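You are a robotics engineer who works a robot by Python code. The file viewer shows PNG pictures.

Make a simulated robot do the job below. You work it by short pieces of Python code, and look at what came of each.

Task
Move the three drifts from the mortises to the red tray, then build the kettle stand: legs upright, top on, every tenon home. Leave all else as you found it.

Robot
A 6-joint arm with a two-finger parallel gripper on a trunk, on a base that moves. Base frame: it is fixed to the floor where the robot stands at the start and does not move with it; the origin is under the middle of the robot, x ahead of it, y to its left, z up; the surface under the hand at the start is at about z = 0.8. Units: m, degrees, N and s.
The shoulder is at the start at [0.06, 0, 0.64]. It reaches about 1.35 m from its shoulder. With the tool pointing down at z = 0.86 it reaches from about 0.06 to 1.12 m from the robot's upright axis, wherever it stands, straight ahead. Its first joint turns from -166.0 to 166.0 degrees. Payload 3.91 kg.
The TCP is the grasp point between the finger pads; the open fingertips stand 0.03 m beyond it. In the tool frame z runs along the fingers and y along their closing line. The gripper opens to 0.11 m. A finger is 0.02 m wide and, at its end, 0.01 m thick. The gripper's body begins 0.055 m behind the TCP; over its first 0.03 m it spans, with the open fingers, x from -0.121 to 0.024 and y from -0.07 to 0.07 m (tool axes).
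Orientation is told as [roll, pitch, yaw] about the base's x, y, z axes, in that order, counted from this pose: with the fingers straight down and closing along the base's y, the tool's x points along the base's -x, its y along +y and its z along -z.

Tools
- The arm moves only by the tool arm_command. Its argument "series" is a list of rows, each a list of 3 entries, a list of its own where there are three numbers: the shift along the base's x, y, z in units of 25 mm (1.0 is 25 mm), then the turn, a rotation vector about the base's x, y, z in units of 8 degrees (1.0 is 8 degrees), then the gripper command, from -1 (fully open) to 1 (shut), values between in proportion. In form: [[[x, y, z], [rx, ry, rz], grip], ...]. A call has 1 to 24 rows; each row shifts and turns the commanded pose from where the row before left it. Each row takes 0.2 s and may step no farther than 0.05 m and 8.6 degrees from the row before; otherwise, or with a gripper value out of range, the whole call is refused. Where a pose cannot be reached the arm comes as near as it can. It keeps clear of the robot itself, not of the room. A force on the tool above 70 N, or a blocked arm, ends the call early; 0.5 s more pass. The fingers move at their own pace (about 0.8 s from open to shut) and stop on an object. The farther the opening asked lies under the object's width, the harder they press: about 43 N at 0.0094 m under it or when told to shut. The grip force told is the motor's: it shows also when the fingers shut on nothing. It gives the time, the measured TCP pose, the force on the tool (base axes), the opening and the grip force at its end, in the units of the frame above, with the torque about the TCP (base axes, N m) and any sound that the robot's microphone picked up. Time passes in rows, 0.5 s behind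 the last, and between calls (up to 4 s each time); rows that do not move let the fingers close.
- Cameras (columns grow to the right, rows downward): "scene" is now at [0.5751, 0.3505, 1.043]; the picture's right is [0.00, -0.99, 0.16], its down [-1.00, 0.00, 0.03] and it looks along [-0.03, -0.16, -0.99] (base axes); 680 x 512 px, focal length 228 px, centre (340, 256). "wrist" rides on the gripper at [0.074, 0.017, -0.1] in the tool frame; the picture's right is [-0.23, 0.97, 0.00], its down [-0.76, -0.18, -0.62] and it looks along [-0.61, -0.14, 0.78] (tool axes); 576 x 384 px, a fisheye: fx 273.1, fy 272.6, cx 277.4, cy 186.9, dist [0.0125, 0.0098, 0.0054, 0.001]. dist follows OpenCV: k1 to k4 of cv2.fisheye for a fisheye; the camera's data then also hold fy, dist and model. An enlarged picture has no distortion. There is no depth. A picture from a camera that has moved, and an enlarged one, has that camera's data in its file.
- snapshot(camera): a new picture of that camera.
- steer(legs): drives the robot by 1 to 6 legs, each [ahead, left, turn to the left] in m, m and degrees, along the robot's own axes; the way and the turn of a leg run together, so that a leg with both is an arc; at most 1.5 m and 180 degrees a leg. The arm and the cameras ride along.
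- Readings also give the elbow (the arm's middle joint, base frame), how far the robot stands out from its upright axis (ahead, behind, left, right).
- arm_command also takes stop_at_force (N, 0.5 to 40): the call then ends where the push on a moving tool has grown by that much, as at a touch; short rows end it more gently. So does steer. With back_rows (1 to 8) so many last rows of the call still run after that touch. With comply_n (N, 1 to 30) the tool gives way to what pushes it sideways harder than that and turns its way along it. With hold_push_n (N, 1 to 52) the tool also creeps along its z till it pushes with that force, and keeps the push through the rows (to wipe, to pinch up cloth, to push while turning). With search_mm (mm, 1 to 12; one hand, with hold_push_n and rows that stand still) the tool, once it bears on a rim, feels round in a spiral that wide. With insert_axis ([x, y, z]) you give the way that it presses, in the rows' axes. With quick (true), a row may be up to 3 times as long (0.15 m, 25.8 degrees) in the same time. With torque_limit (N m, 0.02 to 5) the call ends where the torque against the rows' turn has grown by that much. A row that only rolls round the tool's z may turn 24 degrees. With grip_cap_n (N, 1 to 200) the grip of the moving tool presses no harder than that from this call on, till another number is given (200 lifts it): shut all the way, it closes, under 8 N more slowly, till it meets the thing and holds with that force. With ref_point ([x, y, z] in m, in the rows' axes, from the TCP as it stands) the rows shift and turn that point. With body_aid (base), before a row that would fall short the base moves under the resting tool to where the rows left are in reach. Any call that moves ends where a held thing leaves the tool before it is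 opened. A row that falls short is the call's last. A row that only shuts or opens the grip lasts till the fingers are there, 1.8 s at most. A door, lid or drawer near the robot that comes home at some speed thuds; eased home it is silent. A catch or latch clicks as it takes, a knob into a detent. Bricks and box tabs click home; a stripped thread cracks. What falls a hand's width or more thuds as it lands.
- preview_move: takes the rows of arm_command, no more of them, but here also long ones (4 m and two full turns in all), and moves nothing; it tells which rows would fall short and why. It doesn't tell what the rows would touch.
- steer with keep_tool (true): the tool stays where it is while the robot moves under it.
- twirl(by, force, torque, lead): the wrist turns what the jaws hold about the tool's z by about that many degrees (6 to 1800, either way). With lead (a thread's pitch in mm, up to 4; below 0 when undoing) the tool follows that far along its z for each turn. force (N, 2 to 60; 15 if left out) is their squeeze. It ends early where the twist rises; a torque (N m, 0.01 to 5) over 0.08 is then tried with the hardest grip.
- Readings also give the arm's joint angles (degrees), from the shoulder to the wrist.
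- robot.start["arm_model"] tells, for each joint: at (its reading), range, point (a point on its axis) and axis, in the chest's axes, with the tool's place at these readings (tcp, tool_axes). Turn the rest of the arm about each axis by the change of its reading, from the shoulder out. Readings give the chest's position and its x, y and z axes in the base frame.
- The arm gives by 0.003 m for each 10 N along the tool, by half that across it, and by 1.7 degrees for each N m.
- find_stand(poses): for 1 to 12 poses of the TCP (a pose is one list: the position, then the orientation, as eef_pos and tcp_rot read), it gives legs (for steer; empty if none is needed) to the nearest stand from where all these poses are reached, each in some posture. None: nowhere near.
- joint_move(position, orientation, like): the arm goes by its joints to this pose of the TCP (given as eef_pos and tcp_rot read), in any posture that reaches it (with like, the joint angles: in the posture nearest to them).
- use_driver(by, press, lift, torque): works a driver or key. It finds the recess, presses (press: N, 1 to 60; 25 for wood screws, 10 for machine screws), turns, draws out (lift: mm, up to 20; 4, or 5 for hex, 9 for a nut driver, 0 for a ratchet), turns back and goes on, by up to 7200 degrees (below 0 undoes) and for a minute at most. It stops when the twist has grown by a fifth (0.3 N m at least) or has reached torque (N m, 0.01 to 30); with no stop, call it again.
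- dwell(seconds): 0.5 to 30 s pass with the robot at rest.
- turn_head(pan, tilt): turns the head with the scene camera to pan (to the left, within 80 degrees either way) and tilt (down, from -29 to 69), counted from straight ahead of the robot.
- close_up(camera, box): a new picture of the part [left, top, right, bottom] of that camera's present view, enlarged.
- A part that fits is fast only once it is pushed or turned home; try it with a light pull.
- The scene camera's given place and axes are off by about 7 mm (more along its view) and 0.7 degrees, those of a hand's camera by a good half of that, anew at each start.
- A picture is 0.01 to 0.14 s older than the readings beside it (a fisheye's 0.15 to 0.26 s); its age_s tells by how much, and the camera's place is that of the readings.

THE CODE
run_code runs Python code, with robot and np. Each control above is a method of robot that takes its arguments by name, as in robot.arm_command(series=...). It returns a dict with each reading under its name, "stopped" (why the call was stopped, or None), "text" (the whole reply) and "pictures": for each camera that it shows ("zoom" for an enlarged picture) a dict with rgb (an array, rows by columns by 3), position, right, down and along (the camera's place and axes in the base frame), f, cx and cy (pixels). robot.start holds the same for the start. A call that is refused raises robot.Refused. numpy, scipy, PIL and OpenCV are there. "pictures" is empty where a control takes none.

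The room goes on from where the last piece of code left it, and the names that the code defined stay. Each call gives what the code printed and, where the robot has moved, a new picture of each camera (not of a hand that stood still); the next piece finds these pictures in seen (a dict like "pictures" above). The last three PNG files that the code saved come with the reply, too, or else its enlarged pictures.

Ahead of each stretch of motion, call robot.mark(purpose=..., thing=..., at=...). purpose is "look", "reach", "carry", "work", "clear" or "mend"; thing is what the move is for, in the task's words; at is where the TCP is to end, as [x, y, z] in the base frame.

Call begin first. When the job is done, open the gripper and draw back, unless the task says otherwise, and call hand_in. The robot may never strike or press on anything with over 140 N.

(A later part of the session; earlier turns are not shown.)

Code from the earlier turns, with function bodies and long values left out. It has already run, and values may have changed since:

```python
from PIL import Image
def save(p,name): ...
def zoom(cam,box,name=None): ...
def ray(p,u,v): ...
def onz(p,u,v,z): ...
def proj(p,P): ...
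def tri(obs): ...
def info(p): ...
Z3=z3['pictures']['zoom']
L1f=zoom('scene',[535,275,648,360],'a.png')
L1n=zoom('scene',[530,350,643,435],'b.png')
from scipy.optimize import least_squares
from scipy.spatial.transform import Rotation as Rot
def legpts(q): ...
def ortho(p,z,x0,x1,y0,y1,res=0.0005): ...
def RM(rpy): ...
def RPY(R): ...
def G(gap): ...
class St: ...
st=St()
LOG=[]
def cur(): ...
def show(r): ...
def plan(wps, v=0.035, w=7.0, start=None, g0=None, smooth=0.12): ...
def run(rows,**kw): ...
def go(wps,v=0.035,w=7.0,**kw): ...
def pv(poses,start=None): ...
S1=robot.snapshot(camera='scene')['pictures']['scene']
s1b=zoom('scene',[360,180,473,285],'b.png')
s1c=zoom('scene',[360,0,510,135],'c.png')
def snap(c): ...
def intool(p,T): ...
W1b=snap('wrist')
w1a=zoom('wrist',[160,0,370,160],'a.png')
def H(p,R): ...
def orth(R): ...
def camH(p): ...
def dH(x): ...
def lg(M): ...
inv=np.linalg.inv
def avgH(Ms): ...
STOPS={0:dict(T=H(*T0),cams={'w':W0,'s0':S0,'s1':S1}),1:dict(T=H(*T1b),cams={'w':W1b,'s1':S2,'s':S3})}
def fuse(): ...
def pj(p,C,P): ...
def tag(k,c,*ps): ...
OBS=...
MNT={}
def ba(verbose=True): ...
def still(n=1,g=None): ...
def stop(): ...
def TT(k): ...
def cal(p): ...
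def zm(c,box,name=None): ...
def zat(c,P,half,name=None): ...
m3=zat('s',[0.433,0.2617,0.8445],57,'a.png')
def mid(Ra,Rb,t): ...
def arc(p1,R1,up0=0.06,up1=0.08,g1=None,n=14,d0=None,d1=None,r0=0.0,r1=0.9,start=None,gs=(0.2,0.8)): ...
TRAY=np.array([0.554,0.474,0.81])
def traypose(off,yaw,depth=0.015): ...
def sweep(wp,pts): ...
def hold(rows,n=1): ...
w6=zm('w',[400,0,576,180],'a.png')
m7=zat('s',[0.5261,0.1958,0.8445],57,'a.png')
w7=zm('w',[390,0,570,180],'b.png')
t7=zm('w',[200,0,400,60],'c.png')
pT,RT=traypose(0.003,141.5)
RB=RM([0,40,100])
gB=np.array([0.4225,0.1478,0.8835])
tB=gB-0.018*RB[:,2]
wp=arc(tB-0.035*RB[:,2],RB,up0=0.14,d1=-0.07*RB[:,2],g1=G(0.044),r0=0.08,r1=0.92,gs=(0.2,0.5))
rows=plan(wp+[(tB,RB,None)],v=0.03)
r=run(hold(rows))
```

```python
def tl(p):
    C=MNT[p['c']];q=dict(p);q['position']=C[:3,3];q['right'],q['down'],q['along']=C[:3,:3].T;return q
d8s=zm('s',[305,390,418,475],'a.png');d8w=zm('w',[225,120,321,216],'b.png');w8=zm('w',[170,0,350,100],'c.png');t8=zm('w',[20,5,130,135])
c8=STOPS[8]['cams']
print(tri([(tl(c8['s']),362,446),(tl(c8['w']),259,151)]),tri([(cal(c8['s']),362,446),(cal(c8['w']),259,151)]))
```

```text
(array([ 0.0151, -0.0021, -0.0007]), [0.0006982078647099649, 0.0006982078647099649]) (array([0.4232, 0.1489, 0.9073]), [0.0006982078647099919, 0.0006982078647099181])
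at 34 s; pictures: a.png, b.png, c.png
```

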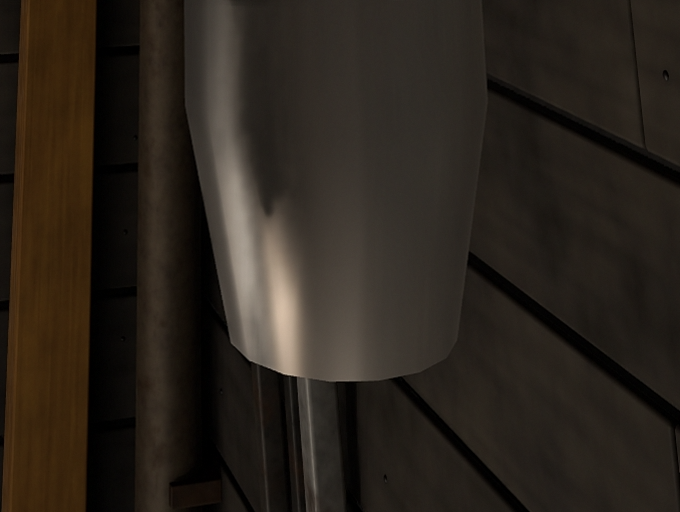

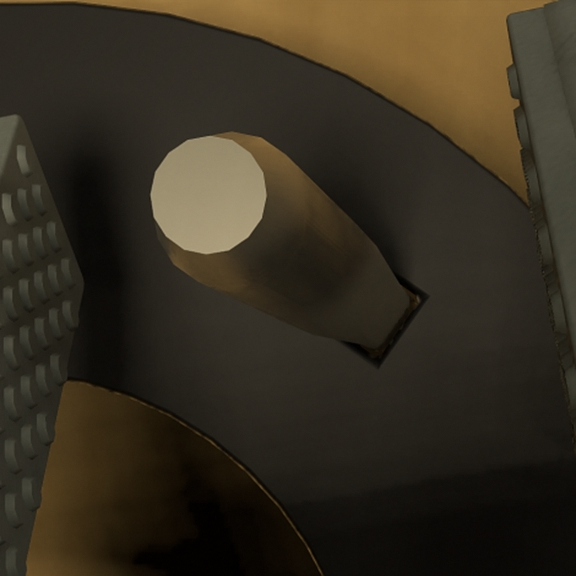

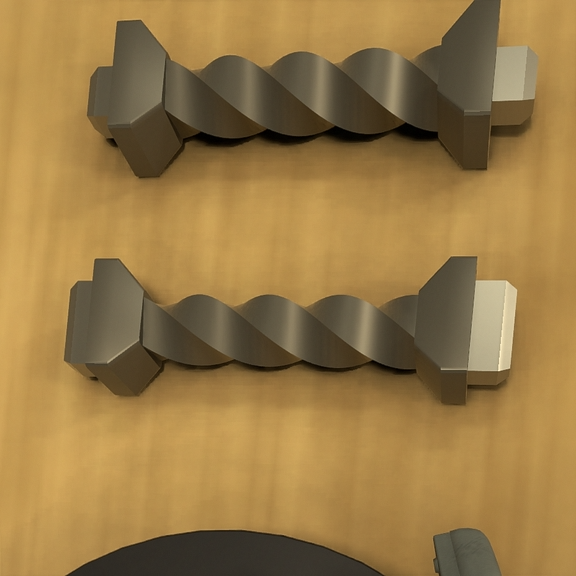

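```python
R=cur()[1]
r=run([[list(-0.0018*R[:,1]/0.025),[0,0,0],G(0.03)]]+still(3,1.0))
robot.mark(purpose='work',thing='drift',at=list(cur()[0]+[0,0,0.04]))
r=run([[[0,0,0.4],[0,0,0],1.0]]*4,stop_at_force=22);stop()
m9=zat('s',[0.4225,0.1478,0.8445],57,'a.png');w9=zm('w',[170,0,350,100],'b.png');t9=zm('w',[30,5,150,135],'c.png')
```

```text
{'time_s': 34.9, 'stopped': None, 'eef_pos': [0.4218, 0.1588, 0.8985], 'tcp_rot': [0.0, 40.5, 99.8], 'contact_force': [2.1, -0.3, -0.2], 'wrist_torque': [-0.07, -0.02, 0.01], 'finger_gap': 0.0123, 'grasp_force': 43.1, 'joint angles': [-40.8, -11.9, 0.0, 125.3, -34.0, 90.1, -51.9]}
  > mean force: [0.77, -1.34, 0.8]
  > joints allow a turn about the tool's z of: [220.0, -120.0]
{'time_s': 37.1, 'stopped': None, 'eef_pos': [0.4204, 0.1604, 0.9383], 'tcp_rot': [0.1, 40.4, 99.9], 'contact_force': [0.3, 0.3, 0.1], 'wrist_torque': [0.0, 0.01, -0.04], 'finger_gap': 0.0123, 'grasp_force': 43.1, 'joint angles': [-40.8, -13.1, 0.0, 121.9, -34.0, 94.0, -54.5]}
  > joints allow a turn about the tool's z of: [220.0, -110.0]
stop 9 [0.4205 0.1601 0.9381] [ 0.0396 40.4236 99.9601]
at 37 s; pictures: scene, wrist, a.png, b.png, c.png
```

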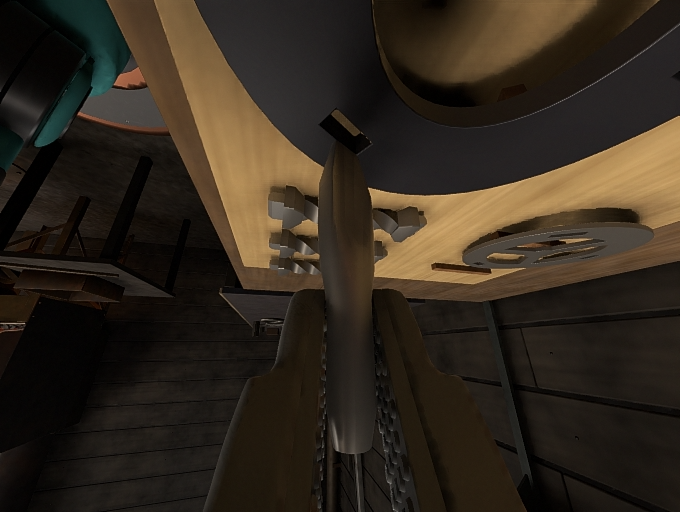

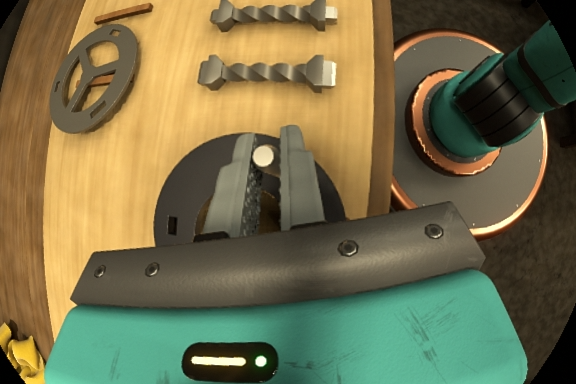

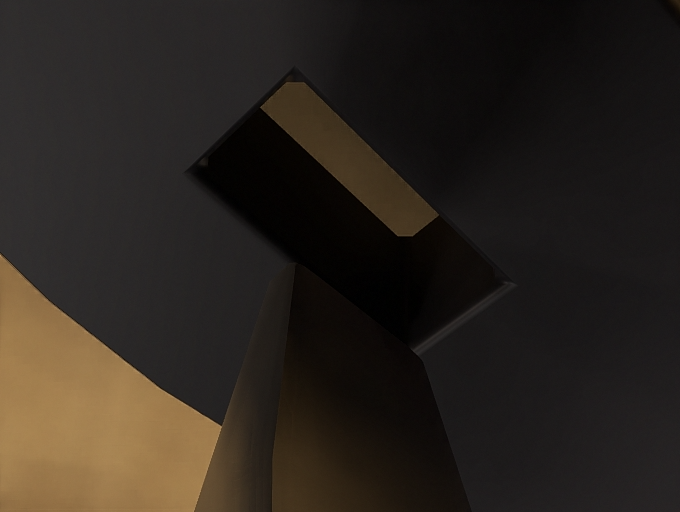

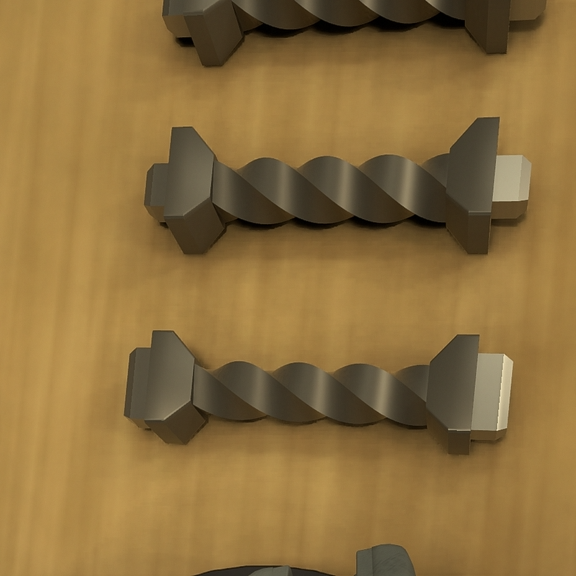

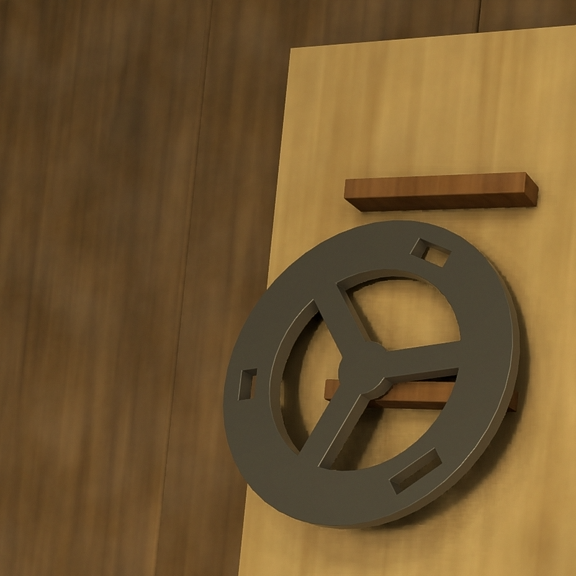

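```python
t9s=zm('s',[425,170,665,310])
pT,RT=traypose(-0.045,141.5)
rows=plan(arc(pT+[0,0,0.008],RT,0.04,0.12,r0=0.05));print(len(rows),robot.preview_move(series=rows)['text'])
robot.mark(purpose='carry',thing='drift',at=list(pT))
r=run(rows)
if not r['stopped']:
    r=run([[[0,0,-0.12],[0,0,0],1.0]]*5,stop_at_force=3)
    robot.mark(purpose='clear',thing='drift',at=list(cur()[0]+[0,0,0.04]))
    r=run(still(1,G(0.028)))
```

```text
15 every row is in reach
{'time_s': 40.6, 'stopped': None, 'eef_pos': [0.5481, 0.4193, 0.8566], 'tcp_rot': [0.2, -37.0, 141.1], 'contact_force': [0.4, 0.7, -1.0], 'wrist_torque': [-0.01, -0.04, 0.0], 'finger_gap': 0.0123, 'grasp_force': 43.1, 'joint angles': [-30.4, 11.0, 0.0, 104.1, 34.5, 81.6, -121.2]}
  > joints allow a turn about the tool's z of: [290.0, -50.0]
{'time_s': 42.0, 'stopped': "stopped in row 5: the force on the tool changed by as much as was asked; the commanded pose now lies on the row's line, as far along as the tool got", 'eef_pos': [0.5508, 0.4202, 0.8501], 'tcp_rot': [0.3, -36.9, 141.2], 'contact_force': [-0.5, 0.5, -0.3], 'wrist_torque': [-0.03, -0.03, 0.0], 'finger_gap': 0.0122, 'grasp_force': 42.8, 'joint angles': [-30.4, 11.4, 0.0, 104.3, 34.5, 81.1, -121.5]}
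  > joints allow a turn about the tool's z of: [290.0, -50.0]
  > stopped in row 5: the force on the tool changed by as much as was asked; the commanded pose now lies on the row's line, as far along as the tool got
{'time_s': 42.6, 'stopped': None, 'eef_pos': [0.5496, 0.4193, 0.8511], 'tcp_rot': [0.4, -36.9, 141.1], 'contact_force': [-0.3, 0.1, -0.7], 'wrist_torque': [0.0, 0.0, -0.02], 'finger_gap': 0.0284, 'grasp_force': 0.0, 'joint angles': [-30.3, 11.3, 0.0, 104.3, 34.5, 81.2, -121.4]}
  > mean force: [0.2, -0.1, -0.58]
  > joints allow a turn about the tool's z of: [290.0, -50.0]
at 43 s; pictures: scene, wrist, 098_zoom.png
```

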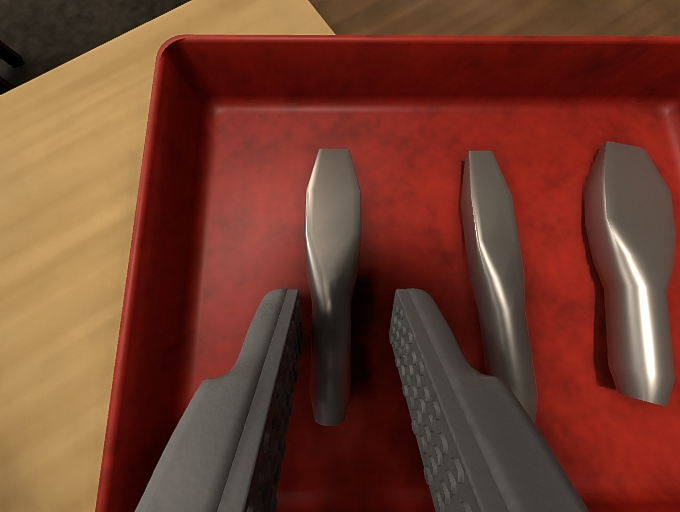

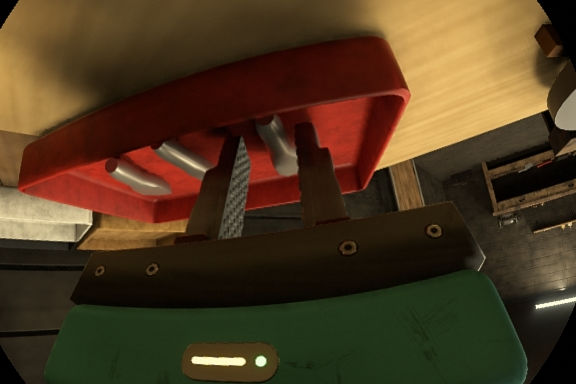

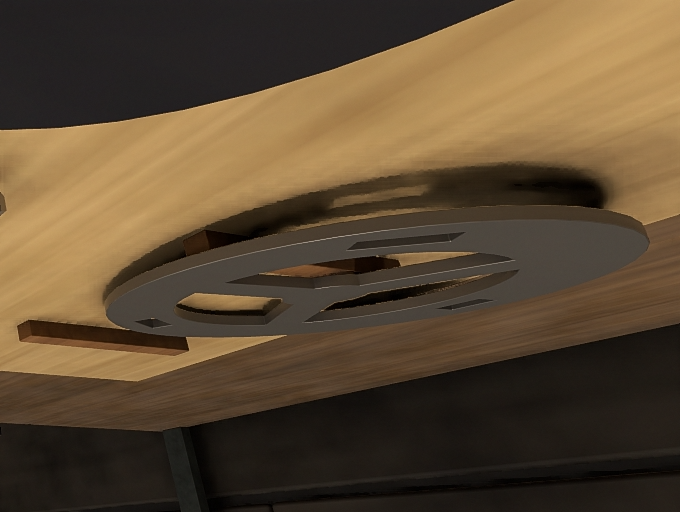

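```python
def add(n,*o): OBS.setdefault(n,[]).extend(o)
add('L1fl',(w9,146,410),(w8,86,363));add('L1fr',(w9,153,331),(w8,95,259),(w6,200,392),(w7,170,427))
OBS['L1nl']=OBS['L1nl'][:2];add('L1nl',(w9,471,430),(w8,467,371));add('L1nr',(w9,479,335),(w8,477,256.5),(w6,340,515),(w7,281,528))
add('L2fl',(w9,165,216),(w8,108,125),(s1b,372,89),(L1f,484,221));add('L2fr',(w9,172,127),(w8,117,21),(s1b,429,92),(L1f,606,228),(w6,294,304),(w7,245,356))
add('L2nl',(w9,491,212),(w8,491,112),(s1b,316,414),(L1n,459,337));add('L2nr',(w9,499,117),(s1b,370,403),(L1n,582,332),(w6,448,426),(w7,365,457))
add('L3fr',(s1b,536,97),(w6,396,207),(w7,324,281));add('L3nr',(s1b,475,380),(w6,565,330),(w7,454,381))
add('L1nb',(w9,469,454),(w8,465,404),(L1n,55,285),(s1b,131,426))
add('matNR',(w6,569,329),(w7,511,411));add('matFR',(w7,94,91),(t9,291,48),(t9s,138,381))
add('B_i-',(m9,294,66),(d8w,379,368));add('B_i+',(m9,517,285));add('B_o-',(m9,183,171),(d8w,431,296),(w1a,444,164));add('dB',(d8w,208.5,194.5))
add('A_i+',(m7,429,104));add('A_i-',(m7,211,226));add('A_o+',(m7,500,218))
add('C_o+',(m3,563,180));add('C_o-',(m3,150,176));add('C_i-',(m3,165,311));add('C_i+',(m3,538,314))
add('tC_o+',(Z3,309,306),(t9,397,494),(t7,190,221),(s1c,180,221),(t9s,466,233));add('tC_i+',(Z3,322,297),(t9,388,479),(t7,194,197),(s1c,196,209),(t9s,451,242))
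add('tC_i-',(Z3,347,364),(t9,434,448),(t7,266,202),(s1c,215,311),(t9s,347,250));add('tC_o-',(Z3,333,374),(t9,442,463),(t7,263,227),(s1c,200,324),(t9s,359,241))
add('tB_i+',(Z3,520,313),(t9,410,253),(s1c,380,293),(t9s,171,324));add('tB_o+',(Z3,531,323),(t9,420,238),(s1c,386,311),(t9s,153,327))
add('tB_o-',(Z3,515,371),(t9,451,252),(s1c,366,366),(t9s,135,321));add('tB_i-',(Z3,504,361),(t9,442,268),(s1c,360,348),(t9s,153,318))
add('tA_o+',(Z3,415,58),(t9,238,400));add('tA_o-',(Z3,442,63),(t9,243,369));add('tA_i-',(Z3,442,88),(t9,258,369));add('tA_i+',(Z3,415,84),(t9,253,400))
import time;t=time.time();ba();print(time.time()-t)
```

```text
dA [0.5248 0.1976 0.9063] [0.8 0.5 1.2 1. ]
dB [0.4227 0.1498 0.9057] [0.5 0.9 1.  1.6 1.  0.4]
dC [0.433  0.2627 0.9066] [0.6 1.8 0.3 0.7 0.6]
C_o+ [0.4432 0.2727 0.8466] [1.3 2.5 2.4 0.9 2.4 0.4]
C_o- [0.4187 0.2617 0.847 ] [0.4 0.4 1.8 0.5]
C_i- [0.4228 0.2528 0.8471] [0.2 0.6 0.2]
C_i+ [0.4471 0.264  0.8472] [1.1 1.  0.6 0.5]
B_i+ [0.4343 0.1486 0.8461] [0.5 1.9 0.3 1.2 1.6 0.4]
B_i- [0.4165 0.1604 0.8449] [2.3 1.  1.6 1.6 0.4 0.7]
A_o+ [0.5303 0.2059 0.8467] [0.1 0.5 3.2 0.8 0.4]
A_i+ [0.5208 0.2066 0.8463] [0.2 0.7 1.3 0.1]
A_i- [0.519  0.1904 0.8465] [0.8 2.1 0.4]
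matNR [ 0.3253 -0.13    0.8094] [ 0.6  2.7 66.8  1.5]
matFR [ 0.7437 -0.1633  0.8128] [0.1 0.2 3.  0.6 1.1 0.5]
L1fl [0.503  0.063  0.8317] [0.5 1.8 8.1 0.8]
L1fr [0.5004 0.0333 0.8326] [0.4 0.2 1.  0.8 0.6 1. ]
L1nl [0.3932 0.0738 0.8324] [0.1 0.3 1.  0.8]
L1nr [0.3906 0.0433 0.8327] [0.4 0.6 0.2 0.8 0.5 1.2 0.6]
bat [ 0.5978 -0.0714  0.8211] [0.9 0.6 0.6 0.4]
L2fl [ 0.4968 -0.0066  0.8317] [0.8 0.3 1.5 0.1]
L2fr [ 0.494  -0.037   0.8322] [1.5 0.7 0.5 0.4 1.3 1.4]
L2nl [0.3869 0.0033 0.8317] [1.1 1.  1.3 0.2]
L2nr [ 0.3841 -0.0276  0.8319] [0.9 0.7 0.2 0.7 0.5]
L3fr [ 0.4873 -0.1102  0.8301] [0.7 1.3 0.9]
L3nr [ 0.3777 -0.0976  0.8319] [0.9 1.8 0.6]
L1nb [0.3935 0.0742 0.8133] [1.  0.8 0.8 1.6]
B_o- [0.4106 0.1524 0.845 ] [0.2 0.2 2.9]
tC_o+ [0.6512 0.0835 0.834 ] [2.1 0.9 2.7 0.6 1.4]
tC_i+ [0.6558 0.0765 0.8333] [1.1 1.4 0.8 0.6 0.6]
tC_i- [0.634  0.0623 0.8313] [2.5 1.1 1.7 0.4 0.6]
tC_o- [0.6291 0.0698 0.8322] [0.2 0.7 1.3 0.5 0.5]
tB_i+ [ 0.6615 -0.0409  0.8193] [0.6 1.1 0.9 1. ]
tB_o+ [ 0.6578 -0.0486  0.8183] [0.8 0.4 0.4 0.2]
tB_o- [ 0.6377 -0.0373  0.8204] [0.4 1.1 0.4 0.5]
tB_i- [ 0.6416 -0.0299  0.8213] [1.7 0.8 1.5 0.8]
tA_o+ [0.7478 0.0313 0.8291] [0.1 0.1]
tA_o- [0.7499 0.0139 0.8262] [0.3 0.5]
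tA_i- [0.7399 0.015  0.827 ] [0.6 0.9]
tA_i+ [0.7376 0.0324 0.83  ] [0.  0.1]
fing None [0.3 0.2 0.1 0.7 0.6 0.8 0.3]
s [-2.9326  6.2569  7.8557] [-0.0021  0.6847  0.1793]
s0 [-4.9699  6.3354  8.1978] [0.1353 0.5866 0.1264]
s1 [-5.0869  6.0352  8.3203] [-0.0664  0.539   0.1584]
w [ 3.2709  1.0089 -0.9785] [-0.1764  0.0101 -0.2647]
stop 0 [ 0.5328 -0.3774 -0.6113] [ 0.0356 -0.0048 -0.0196]
stop 1 [-0.1493 -0.538  -0.5494] [-0.0253 -0.0223  0.0417]
stop 3 [-0.1787  0.2545  0.8645] [-0.0103  0.0048  0.0034]
stop 6 [ 0.3113 -0.254  -0.0462] [-0.0227 -0.0436 -0.0537]
stop 7 [ 0.3574 -0.2337  1.4107] [0.0716 0.0557 0.0133]
stop 8 [ 0.1967  0.257  -2.1706] [-0.0843  0.0809  0.0412]
stop 9 [-0.6847  0.4516  0.7152] [ 0.0498 -0.0591 -0.0515]
finger [0.0095 0.0007 0.0297]
42.35160207748413
at 43 s; pictures: none, as the robot has not moved
```

```python
OBS['matNR']=[o for o in OBS['matNR'] if o[0] is not w6];OBS['L1fl']=[o for o in OBS['L1fl'] if o[0] is not w9]
LEG={1:np.array([0.4468,0.0534,0.8225]),2:np.array([0.4405,-0.017,0.8222]),3:np.array([0.434,-0.088,0.822])}
MORT={'C':(np.array([0.433,0.2628,0.8465]),114.5),'B':(np.array([0.4225,0.1505,0.846]),54.5),'A':(np.array([0.5247,0.198,0.8465]),-5.5)}
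def legpick(c,yaw=-5.3,ph=50,clr=0.002):
    R=RM([0,-ph,yaw]);f=np.array([np.cos(np.radians(yaw)),np.sin(np.radians(yaw)),0]);h=0.01-clr;t=np.tan(np.radians(ph))
    corner=c-[0,0,h]-f*(h/t-h*t)/2
    return corner-R@np.array([0.0097,0,0.03]),R
for i in(3,1,2):
    p,R=legpick(LEG[i]);print(i,p,R.T@(LEG[i]-p),'cam',p+R@MNT['w'][:3,3])
    pm=np.array([0.5,0.2,0.98]);Rm=RM([0,-30,68])
    pv([(cur()[0]+[0,0,0.1],cur()[1]),(pm,Rm),(p+[0,0,0.05],R),(p,R)])
    print(robot.find_stand(poses=[list(p)+list(RPY(R))])['text'])
for m,(c,y) in MORT.items():
    R=RM([0,40,y]);p=c+[0,0,0.055]-R@np.array([0.003,0,0.025]);print(m,p,robot.find_stand(poses=[list(p)+[0,40,y],list(p+[0,0,0.04])+[0,40,y]])['text'])
for u,v in[(400,140),(402,60),(398,10)]: print(onz(cal(STOPS[8]['cams']['w']),u,v,0.811))
```

```text
3 [ 0.4187 -0.0866  0.8407] [ 0.0045 -0.      0.0238] cam [ 0.2971 -0.0553  0.8502]
would fall short: row 4 (row 4: joint 3 at its end (1 is at the shoulder); short by 0.025 m and 0.0 degrees; no clear posture reaches the last pose from here; it does with the base 0.0 m ahead and 0.1 to the left; it does with the tool turned by [-6.0, 11.0, -8.0] degrees about the base axes; with body_aid the robot looks for a place from which the rows are in reach)
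legs: [[-0.075, 0.0, 0.0]]
1 [0.4315 0.0548 0.8412] [ 0.0045 -0.      0.0238] cam [0.3099 0.0861 0.8507]
would fall short: row 4 (row 4: joint 3 at its end (1 is at the shoulder); short by 0.017 m and 0.0 degrees; no clear posture reaches the last pose from here; it does with the base -0.071 m ahead and 0.071 to the left; it does with the tool turned by [-10.0, 1.0, -12.0] degrees about the base axes; with body_aid the robot looks for a place from which the rows are in reach)
legs: [[-0.075, 0.0, 0.0]]
2 [ 0.4252 -0.0156  0.8409] [ 0.0045 -0.      0.0238] cam [0.3036 0.0157 0.8504]
would fall short: row 4 (row 4: joint 3 at its end (1 is at the shoulder); short by 0.028 m and 0.0 degrees; no clear posture reaches the last pose from here; it does with the base -0.071 m ahead and 0.071 to the left; it does with the tool turned by [-6.0, 11.0, -8.0] degrees about the base axes; with body_aid the robot looks for a place from which the rows are in reach)
legs: [[-0.075, 0.0, 0.0]]
C [0.4254 0.2795 0.9187] legs: []
B [0.4332 0.1655 0.9182] legs: []
A [0.543  0.1962 0.9187] legs: []
[0.3306 0.1266 0.811 ]
[0.3218 0.0558 0.811 ]
[0.3171 0.0013 0.811 ]
at 43 s; pictures: scene, wrist
```

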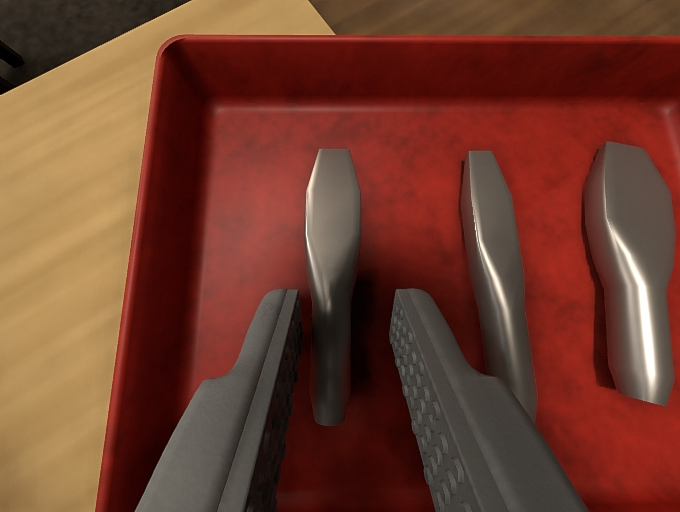

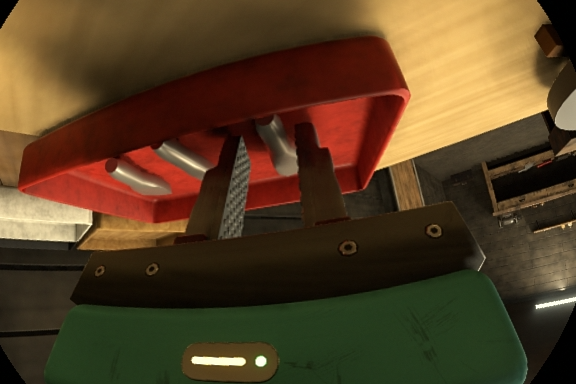

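```python
AM=robot.start['arm_model'];JI=[0,1,3,4,5,6]
def fk(q):
    M=np.eye(4)
    for j in JI:
        a=np.array(AM['axis'][j]);a=a/np.linalg.norm(a);R=Rot.from_rotvec(a*np.radians(q[j]-AM['at'][j])).as_matrix();p=np.array(AM['point'][j]);M=M@H(p-R@p,R)
    return M@H(AM['tcp'],orth(np.array(AM['tool_axes']).T))
def chest(r=None):
    r=r or st.last;return H(r['chest position'],orth(np.array(r['chest axes']).T))
def ik(p,R,q0,C):
    Tg=inv(C)@H(p,R)
    def f(x):
        q=np.zeros(7);q[JI]=x;e=lg(inv(Tg)@fk(q));return np.r_[e[:3]*1000,e[3:]*300]
    o=least_squares(f,np.array(q0,float)[JI]);q=np.zeros(7);q[JI]=o.x;return q
for r in LOG[::4]:
    M=chest(r)@fk(r['joint angles']);print(M[:3,3]-r['eef_pos'],RPY(M[:3,:3])-r['tcp_rot'],r['chest position'])
for off in[(-0.06,0),(-0.09,0),(-0.06,-0.1),(0,-0.25),(-0.06,0.1)]:
    C=chest();C[:2,3]+=off;print('base',off)
    for i in(3,1,2):
        p,R=legpick(LEG[i]);print('  pick',i,ik(p,R,[0,-25,0,140,0,20,0],C).round(0),ik(p+[0,0,0.06],R,[0,-25,0,140,0,20,0],C).round(0))
    for m,(c,y) in MORT.items():
        R=RM([0,40,y]);p=c+[0,0,0.055]-R@np.array([0.003,0,0.025]);print('  put',m,ik(p+[0,0,0.03],R,[-30,0,0,110,0,90,0],C).round(0))
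```

```text
[-0.0027 -0.0024  0.0032] [-0.2046 -0.0099 -0.1186] [0.0607, -0.0007, 0.6394]
[-0.0021 -0.0016  0.0022] [-0.015   0.0026 -0.0084] [0.0623, 0.0008, 0.6392]
[-0.0017 -0.0018  0.001 ] [-0.0997  0.0926 -0.2122] [0.0612, 0.0008, 0.6394]
[-0.0031 -0.0008  0.0031] [-0.0621  0.1148  0.0995] [0.062, 0.0016, 0.6394]
[-0.002  -0.0017  0.0013] [-0.1092  0.1106  0.1016] [0.0621, 0.0005, 0.6394]
base (-0.06, 0)
  pick 3 [ 15. -28.   0. 145.  32.  15. -37.] [ 15. -30.   0. 140.  21.  22. -26.]
  pick 1 [-14. -26.   0. 145. -49.  20.  60.] [-14. -29.   0. 139. -36.  26.  46.]
  pick 2 [  0. -28.   0. 146. -17.  13.  20.] [  0. -31.   0. 140. -11.  21.  14.]
  put C [-47.  -3.   0. 112. -36.  90. -61.]
  put B [-28.  -0.   0. 109. -17. 108. -26.]
  put A [-15.  11.   0.  95.  14. 111.  21.]
base (-0.09, 0)
  pick 3 [ 14. -24.   0. 143.  31.  13. -36.] [ 14. -27.   0. 138.  20.  20. -24.]
  pick 1 [-13. -23.   0. 142. -51.  18.  61.] [-13. -25.   0. 137. -37.  24.  46.]
  pick 2 [  0. -24.   0. 144. -20.  12.  23.] [  0. -27.   0. 138. -12.  19.  15.]
  put C [-45.  -1.   0. 110. -37.  88. -63.]
  put B [-27.   2.   0. 106. -18. 108. -28.]
  put A [-15.  14.   0.  91.  14. 112.  21.]
base (-0.06, -0.1)
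  pick 3 [ -6. -29.   0. 146. -34.  16.  40.] [ -6. -31.   0. 141. -23.  23.  29.]
  pick 1 [-32. -21.   0. 142. -62.  32.  84.] [-32. -24.   0. 137. -52.  36.  72.]
  pick 2 [-20. -26.   0. 144. -55.  24.  69.] [-20. -29.   0. 139. -43.  29.  56.]
  put C [-54.   4.   0. 104. -34.  94. -57.]
  put B [-36.   5.   0. 103. -12. 110. -19.]
  put A [-23.  14.   0.  91.  19. 110.  29.]
base (0, -0.25)
  pick 3 [-41. -28.   0. 146. -60.  40.  87.] [-42. -31.   0. 140. -53.  45.  77.]
  pick 1 [-56. -14.   0. 137. -63.  49. 101.] [-56. -17.   0. 132. -57.  53.  93.]
  pick 2 [-50. -21.   0. 142. -62.  46.  96.] [-50. -24.   0. 137. -56.  50.  87.]
  put C [-65.  13.   0.  92. -30. 101. -49.]
  put B [-49.  10.   0.  96.  -4. 113.  -5.]
  put A [-35.  16.   0.  88.  26. 106.  41.]
base (-0.06, 0.1)
  pick 3 [ 33. -23.   0. 142.  59.  25. -75.] [ 33. -25.   0. 137.  47.  30. -62.]
  pick 1 [  6. -27.   0. 145.   4.  12.  -5.] [  6. -30.   0. 140.   2.  20.  -3.]
  pick 2 [ 21. -26.   0. 144.  44.  17. -53.] [ 21. -28.   0. 139.  31.  23. -39.]
  put C [-39. -10.   0. 118. -39.  85. -67.]
  put B [-19.  -4.   0. 113. -23. 105. -35.]
  put A [ -7.   9.   0.  97.   9. 112.  13.]
at 43 s; pictures: none, as the robot has not moved
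```

```python
def br(im,g=0.5): return (255*(np.asarray(im)/255.)**g).astype(np.uint8)
a=ortho(cal(STOPS[9]['cams']['w']),0.0,-1.0,0.8,-1.0,0.8,0.003);b=ortho(cal(W1b),0.0,-1.0,0.8,-1.0,0.8,0.003)
Image.fromarray(br(np.hstack([a,b]))).save('a.png');Image.fromarray(br(S1['rgb'])).save('b.png')
```

```text
at 43 s; pictures: a.png, b.png
```

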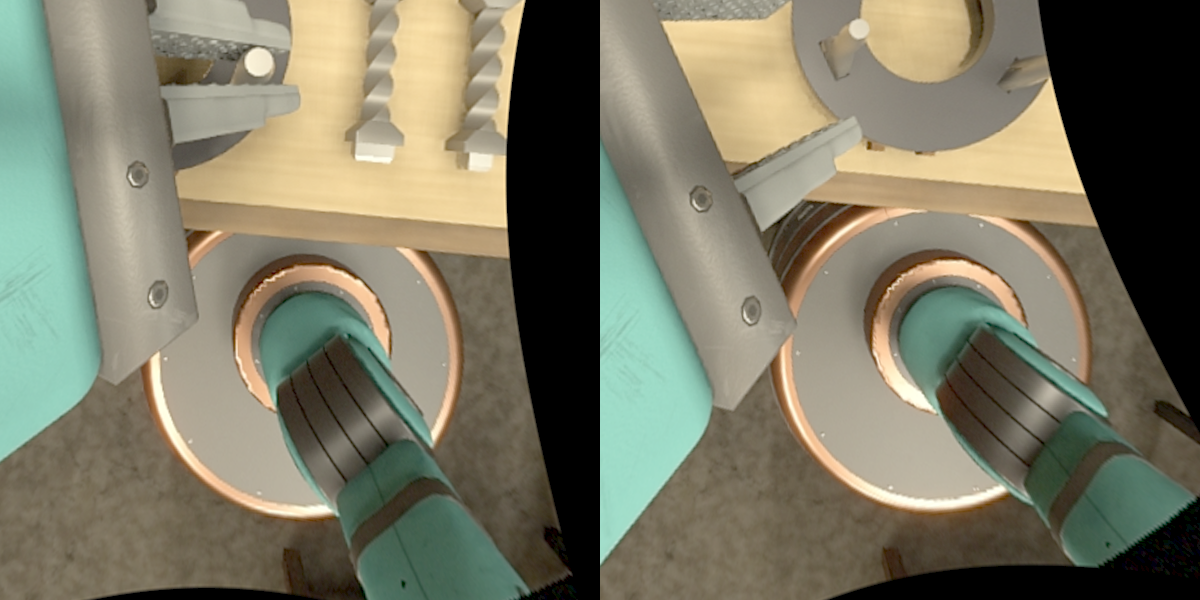

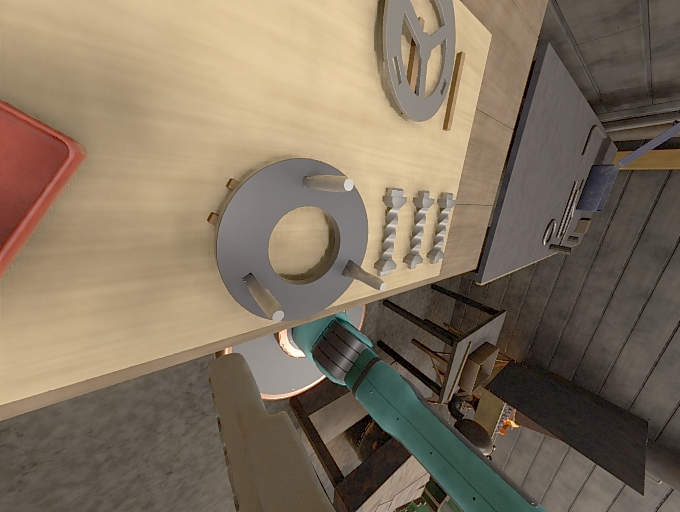

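```python
p3,R3=legpick(LEG[3]);off=np.array([-0.08,-0.12,0])
wp=arc(p3+[0,0,0.055]-off,R3,up0=0.17,up1=0.08,g1=G(0.05),r0=0.08,r1=1.0,gs=(0.2,0.6))
print(min((p+R@MNT['w'][:3,3])[2] for p,R,g in wp))
rows=plan(wp,w=7.8);t=robot.preview_move(series=rows[:24])['text'];print(len(rows),t)
assert 'every row' in t
robot.mark(purpose='reach',thing='leg',at=list(p3))
r=run(rows)
if not r['stopped']:
    r=robot.steer(legs=[[-0.08,-0.12,0]]);st.last=r;show(r);print(r['robot x, y, heading'])
    stop()
```

```text
0.905245069324796
21 every row is in reach
{'time_s': 48.1, 'stopped': None, 'eef_pos': [0.4987, 0.0327, 0.8961], 'tcp_rot': [-0.7, -50.1, -4.8], 'contact_force': [-1.1, -1.3, -0.3], 'wrist_torque': [-0.02, -0.04, -0.01], 'finger_gap': 0.0498, 'grasp_force': 0.1, 'joint angles': [-9.9, -28.3, 0.0, 139.6, -32.0, 22.8, 39.4]}
  > joints allow a turn about the tool's z of: [130.0, -210.0]
{'time_s': 49.5, 'stopped': None, 'eef_pos': [0.4194, -0.085, 0.895], 'tcp_rot': [-0.7, -50.1, -4.7], 'contact_force': [0.0, 0.0, 0.0], 'wrist_torque': [-0.01, 0.01, 0.0], 'finger_gap': 0.0498, 'grasp_force': 0.1, 'joint angles': [-9.9, -28.3, 0.0, 139.6, -31.9, 22.8, 39.4]}
[-0.0754, -0.1187, -0.1]
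stop 10 [ 0.4193 -0.0851  0.8953] [ -0.7303 -50.0775  -4.6822]
at 50 s; pictures: scene, wrist
```

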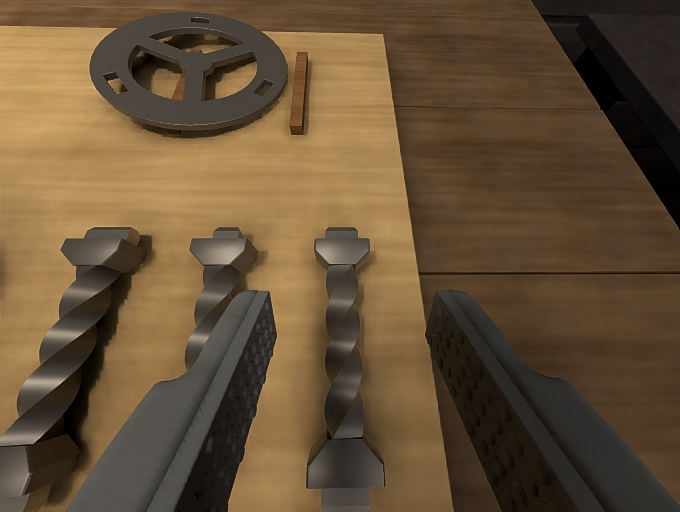

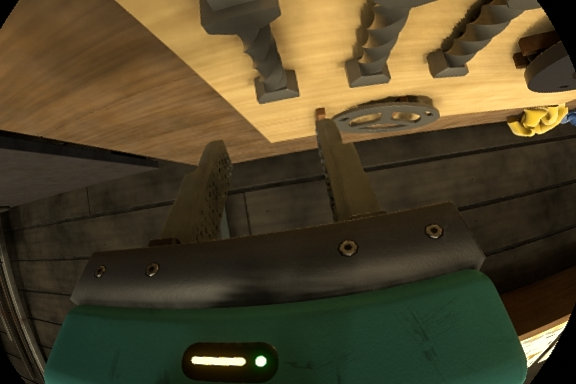

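```python
a10=zm('s',[286,205,399,290],'a.png');b10=zm('s',[290,426,403,511],'b.png');c10=zm('w',[190,0,310,110],'c.png')
t10=zm('s',[80,0,320,150]);t10w=zm('w',[310,80,450,150]);l10=zm('s',[40,200,280,300])
```

```text
at 50 s; pictures: a.png, b.png, c.png
```

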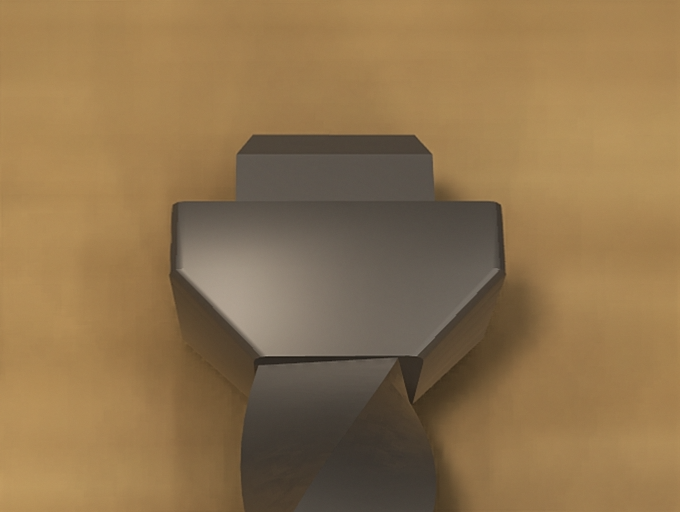

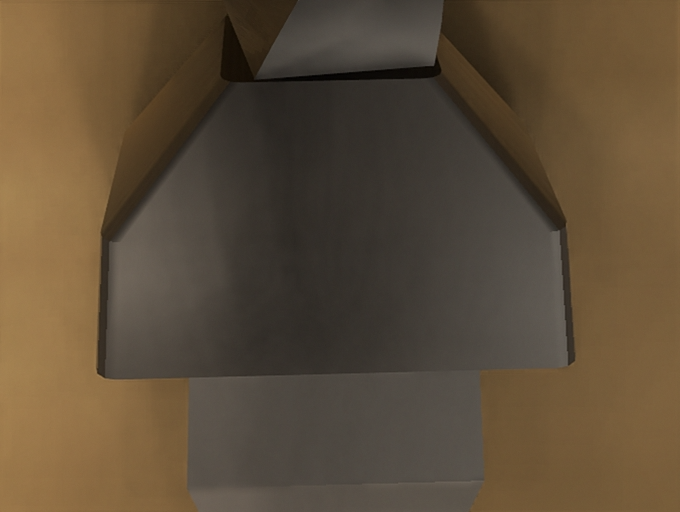

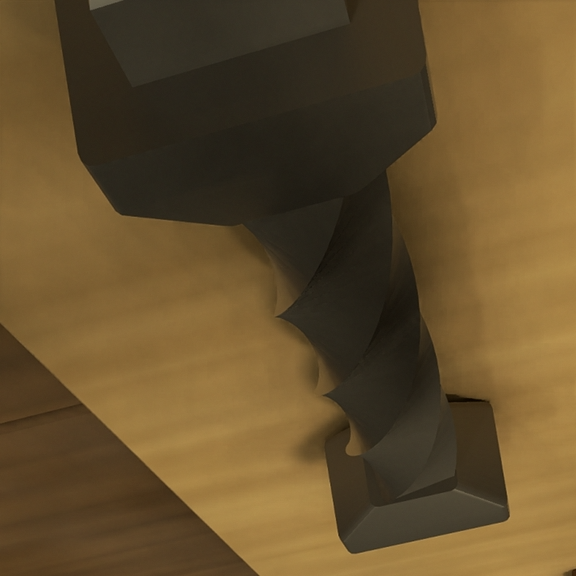

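```python
SH=dict(L=.055,h=.0152,hz=.01,ff=.0066,fs=.0145,hs=.007,zs=.008,w=.0095,t=.0042,l=.0115,cl=.003,cw=.0015)
def lp(kind,sx,sy,sz,S):
    L=S['L']
    v={'o':(L,S['h'],S['hz']),'i':(L-S['ff'],S['h'],S['hz']),'s':(L-S['fs'],S['hs'],S['zs']),'b':(L,S['w'],S['t']),'c':(L+S['l']-S['cl'],S['w'],S['t']),'t':(L+S['l'],S['w']-S['cw'],S['t']-S['cw'])}[kind]
    return np.array(v)*[sx,sy,sz]
def fitleg(obs,M0,free=(),S0_=None):
    Sb=dict(S0_ or SH)
    def un(x):
        S=dict(Sb);S.update({k:Sb[k]+x[6+i] for i,k in enumerate(free)});return M0@dH(x[:6]),S
    def f(x):
        M,S=un(x);return np.r_[np.concatenate([proj(tl(p),(M@np.r_[lp(*k,S),1])[:3])[0]-(u,v) for p,k,u,v in obs]),x[6:]/0.001]
    o=least_squares(f,np.zeros(6+len(free)),x_scale=0.001,loss='soft_l1',f_scale=2);M,S=un(o.x)
    print('res',np.round(np.hypot(*o.fun[:2*len(obs)].reshape(-1,2).T),1));return M,S
def far(p,**kw): return [(p,(k[0],1,1 if k[1]=='l' else -1,-1 if k[-1]=='_' else 1),*uv) for k,uv in kw.items()]
def near(p,**kw): return [(p,(k[0],-1,1 if k[1]=='l' else -1,-1 if k[-1]=='_' else 1),*uv) for k,uv in kw.items()]
ob10=far(a10,ol=(178,201),or1=(495,201),il=(178,269),ir=(498,268),cl=(236,154),cr=(433,153.5),tl=(253,135),tr=(414,135),sl=(261,356),sr=(415,356))+near(b10,ol=(106,379),or1=(567,367),il=(110,241),ir=(557,231),cl=(187,488),cr=(484,480),sl=(234,82),sr=(430,78))+near(c10,or1=(84,162),ir=(122,215),ol=(422,74),il=(431,131),br=(133,87),bl=(350,25),cr=(91,11))+far(c10,or1=(352,553),ol=(507,520),sr=(375,506),sl=(454,488))
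Rz=lambda a:Rot.from_euler('z',a,degrees=True).as_matrix()
M,S=fitleg(ob10,inv(TT(10))@H(LEG[3],Rz(-5.3)),list(SH))
print({k:round(v*1000,2) for k,v in S.items()})
def pose(M): return M[:3,3],Rot.from_matrix(M[:3,:3]).as_euler('xyz',degrees=True)
print(pose(TT(10)@M))
save(t10,'a.png');save(t10w,'b.png');save(l10,'c.png')
```

```text
res [ 1.   1.7  1.7  0.3  1.2  3.1  0.6  0.6  0.9  1.2  3.   2.8  2.2  1.5  2.   3.7  5.5  1.1 49.2 48.9 50.8 44.7 51.7 49.3 57.2 23.5 22.6 24.6 24.1]
{'L': np.float64(55.11), 'h': np.float64(15.16), 'hz': np.float64(10.1), 'ff': np.float64(7.04), 'fs': np.float64(14.86), 'hs': np.float64(7.18), 'zs': np.float64(7.51), 'w': np.float64(9.92), 't': np.float64(4.58), 'l': np.float64(11.29), 'cl': np.float64(3.23), 'cw': np.float64(1.52)}
(array([ 0.4353, -0.0867,  0.8241]), array([ 0.4457,  0.3145, -5.0823]))
at 50 s; pictures: a.png, b.png, c.png
```

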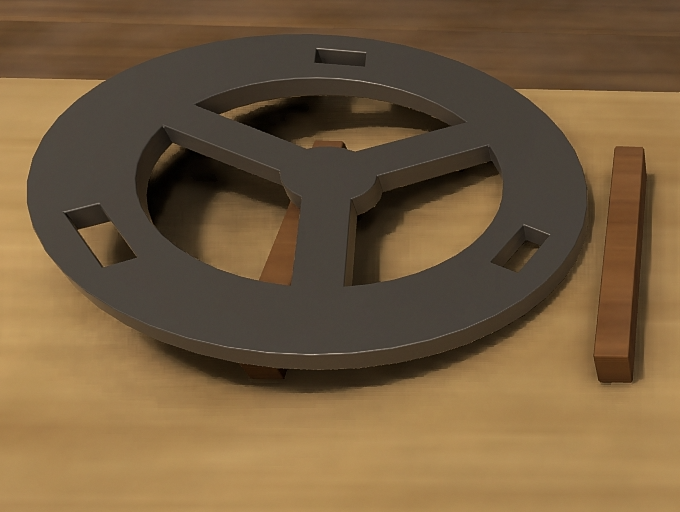

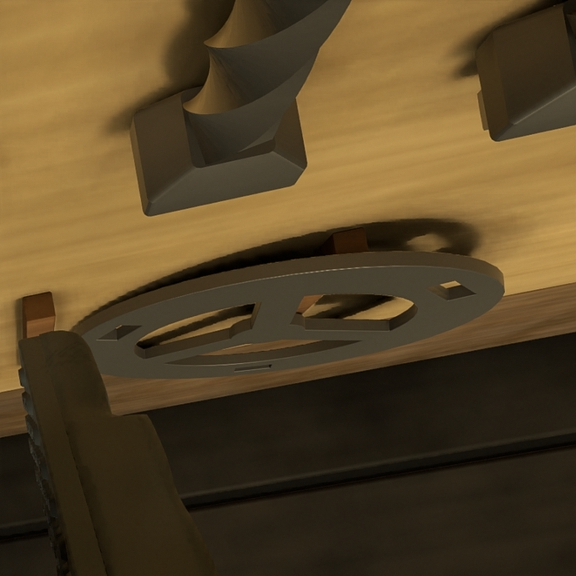

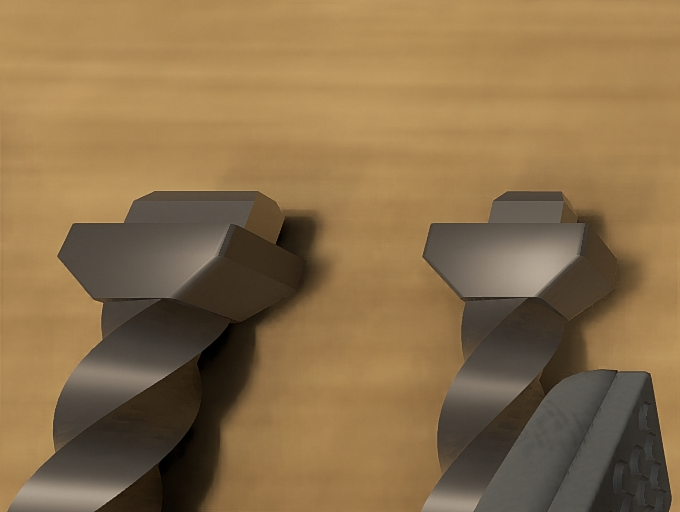

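```python
def dwell(s=0.5):
    r=robot.dwell(seconds=s);st.last=r;show(r);return r
dwell();del STOPS[10];stop()
a10=zm('s',[286,205,399,290],'a.png');b10=zm('s',[290,426,403,511],'b.png');c10=zm('w',[190,0,310,110],'c.png')
t10=zm('s',[80,0,320,150]);t10w=zm('w',[310,80,450,150]);l10=zm('s',[40,200,280,300])
```

```text
{'time_s': 50.0, 'stopped': None, 'eef_pos': [0.4191, -0.0853, 0.8952], 'tcp_rot': [-0.7, -50.1, -4.8], 'contact_force': [0.3, -0.3, 0.2], 'wrist_torque': [0.01, -0.01, 0.0], 'finger_gap': 0.0498, 'grasp_force': 0.0, 'joint angles': [-9.9, -28.3, 0.0, 139.6, -32.0, 22.8, 39.4]}
  > mean force: [0.24, -0.36, 0.44]
stop 10 [ 0.419  -0.0855  0.8955] [ -0.7252 -50.0844  -4.7373]
at 50 s; pictures: scene, wrist, a.png, b.png, c.png
```

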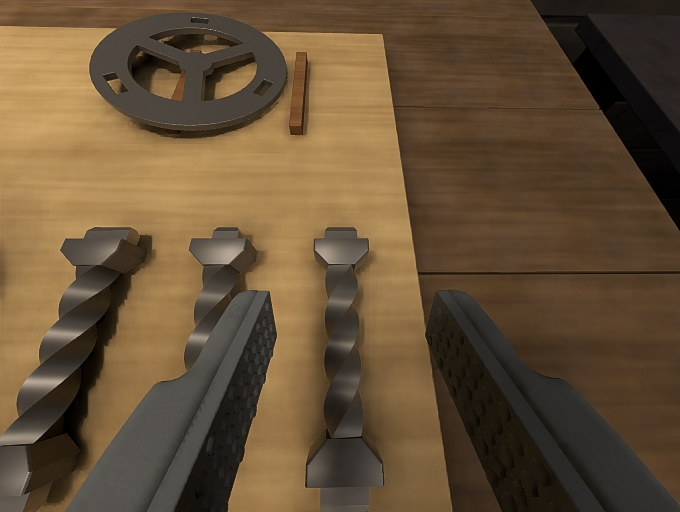

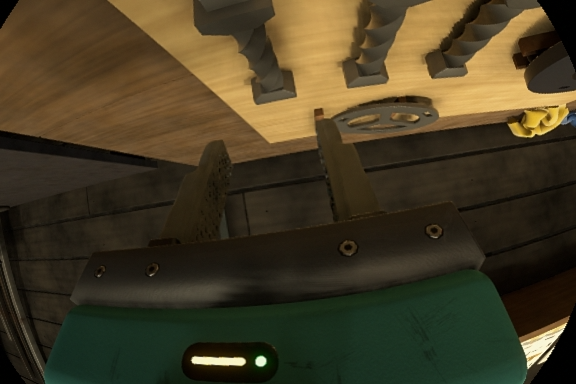

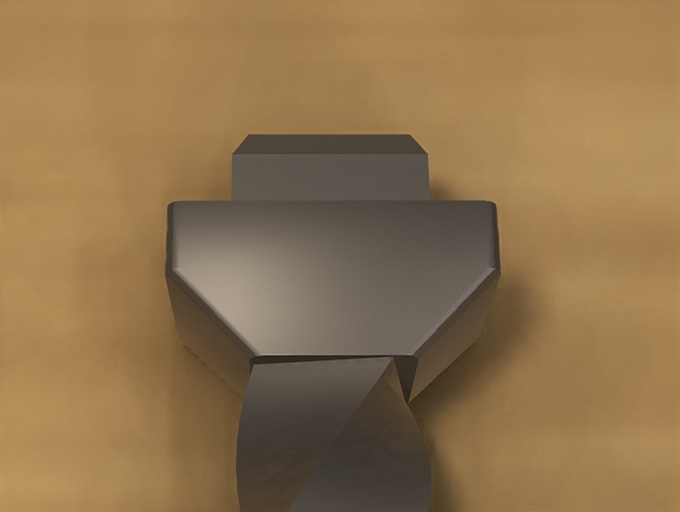

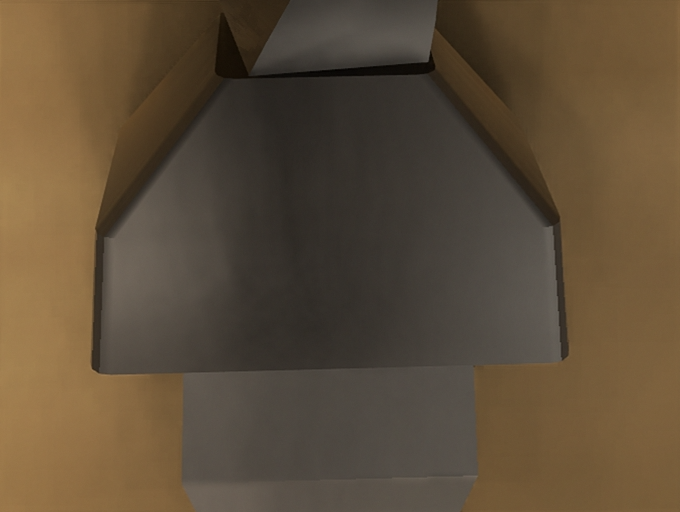

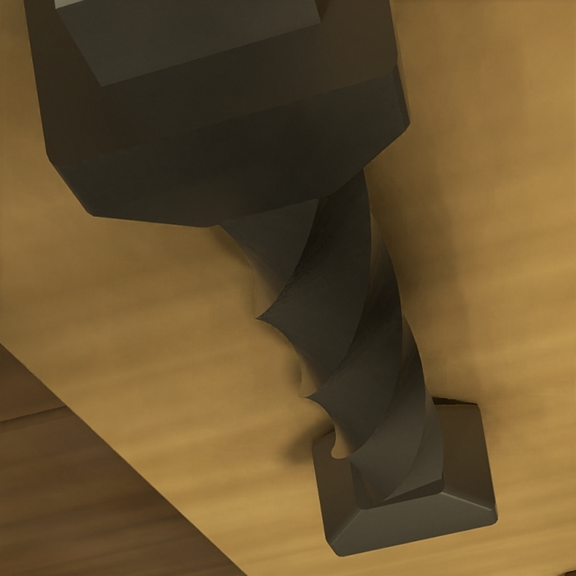

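```python
ob10=far(a10,ol=(174,201),or1=(490,200.5),il=(173,268),ir=(493,267),cl=(232,154),cr=(428.5,153.5),tl=(249,134.5),tr=(409.5,134.5),sl=(256,355),sr=(410,355))+near(b10,ol=(100,374),or1=(561,362),il=(104,237),ir=(552,226),cl=(181,483),cr=(478,475),sl=(228,79),sr=(424,75))+near(c10,or1=(52,162),ir=(93,216),ol=(393,74),il=(404,132),br=(103,86),bl=(320,23),cr=(56,9))+far(c10,or1=(339,557),ol=(495,524),sr=(361,509),sl=(441,491))
M,S=fitleg(ob10,inv(TT(10))@H(LEG[3],Rz(-5.3)),list(SH))
print({k:round(v*1000,2) for k,v in S.items()});print(pose(TT(10)@M))
save(t10,'a.png');save(t10w,'b.png');save(l10,'c.png')
```

```text
res [ 0.6  0.9  1.3  0.7  0.2  2.1  0.7  0.6  1.   0.8  2.2  3.6  1.5  3.   1.4  4.   4.6  0.9 11.7 14.2 17.2 13.3 16.4 14.4 17.1  7.6  7.9  7.5  8.4]
{'L': np.float64(54.88), 'h': np.float64(15.12), 'hz': np.float64(10.09), 'ff': np.float64(7.03), 'fs': np.float64(14.86), 'hs': np.float64(7.14), 'zs': np.float64(7.75), 'w': np.float64(9.93), 't': np.float64(4.36), 'l': np.float64(11.34), 'cl': np.float64(3.15), 'cw': np.float64(1.57)}
(array([ 0.4351, -0.0866,  0.8246]), array([ 0.3572,  0.0284, -5.0989]))
at 50 s; pictures: a.png, b.png, c.png
```

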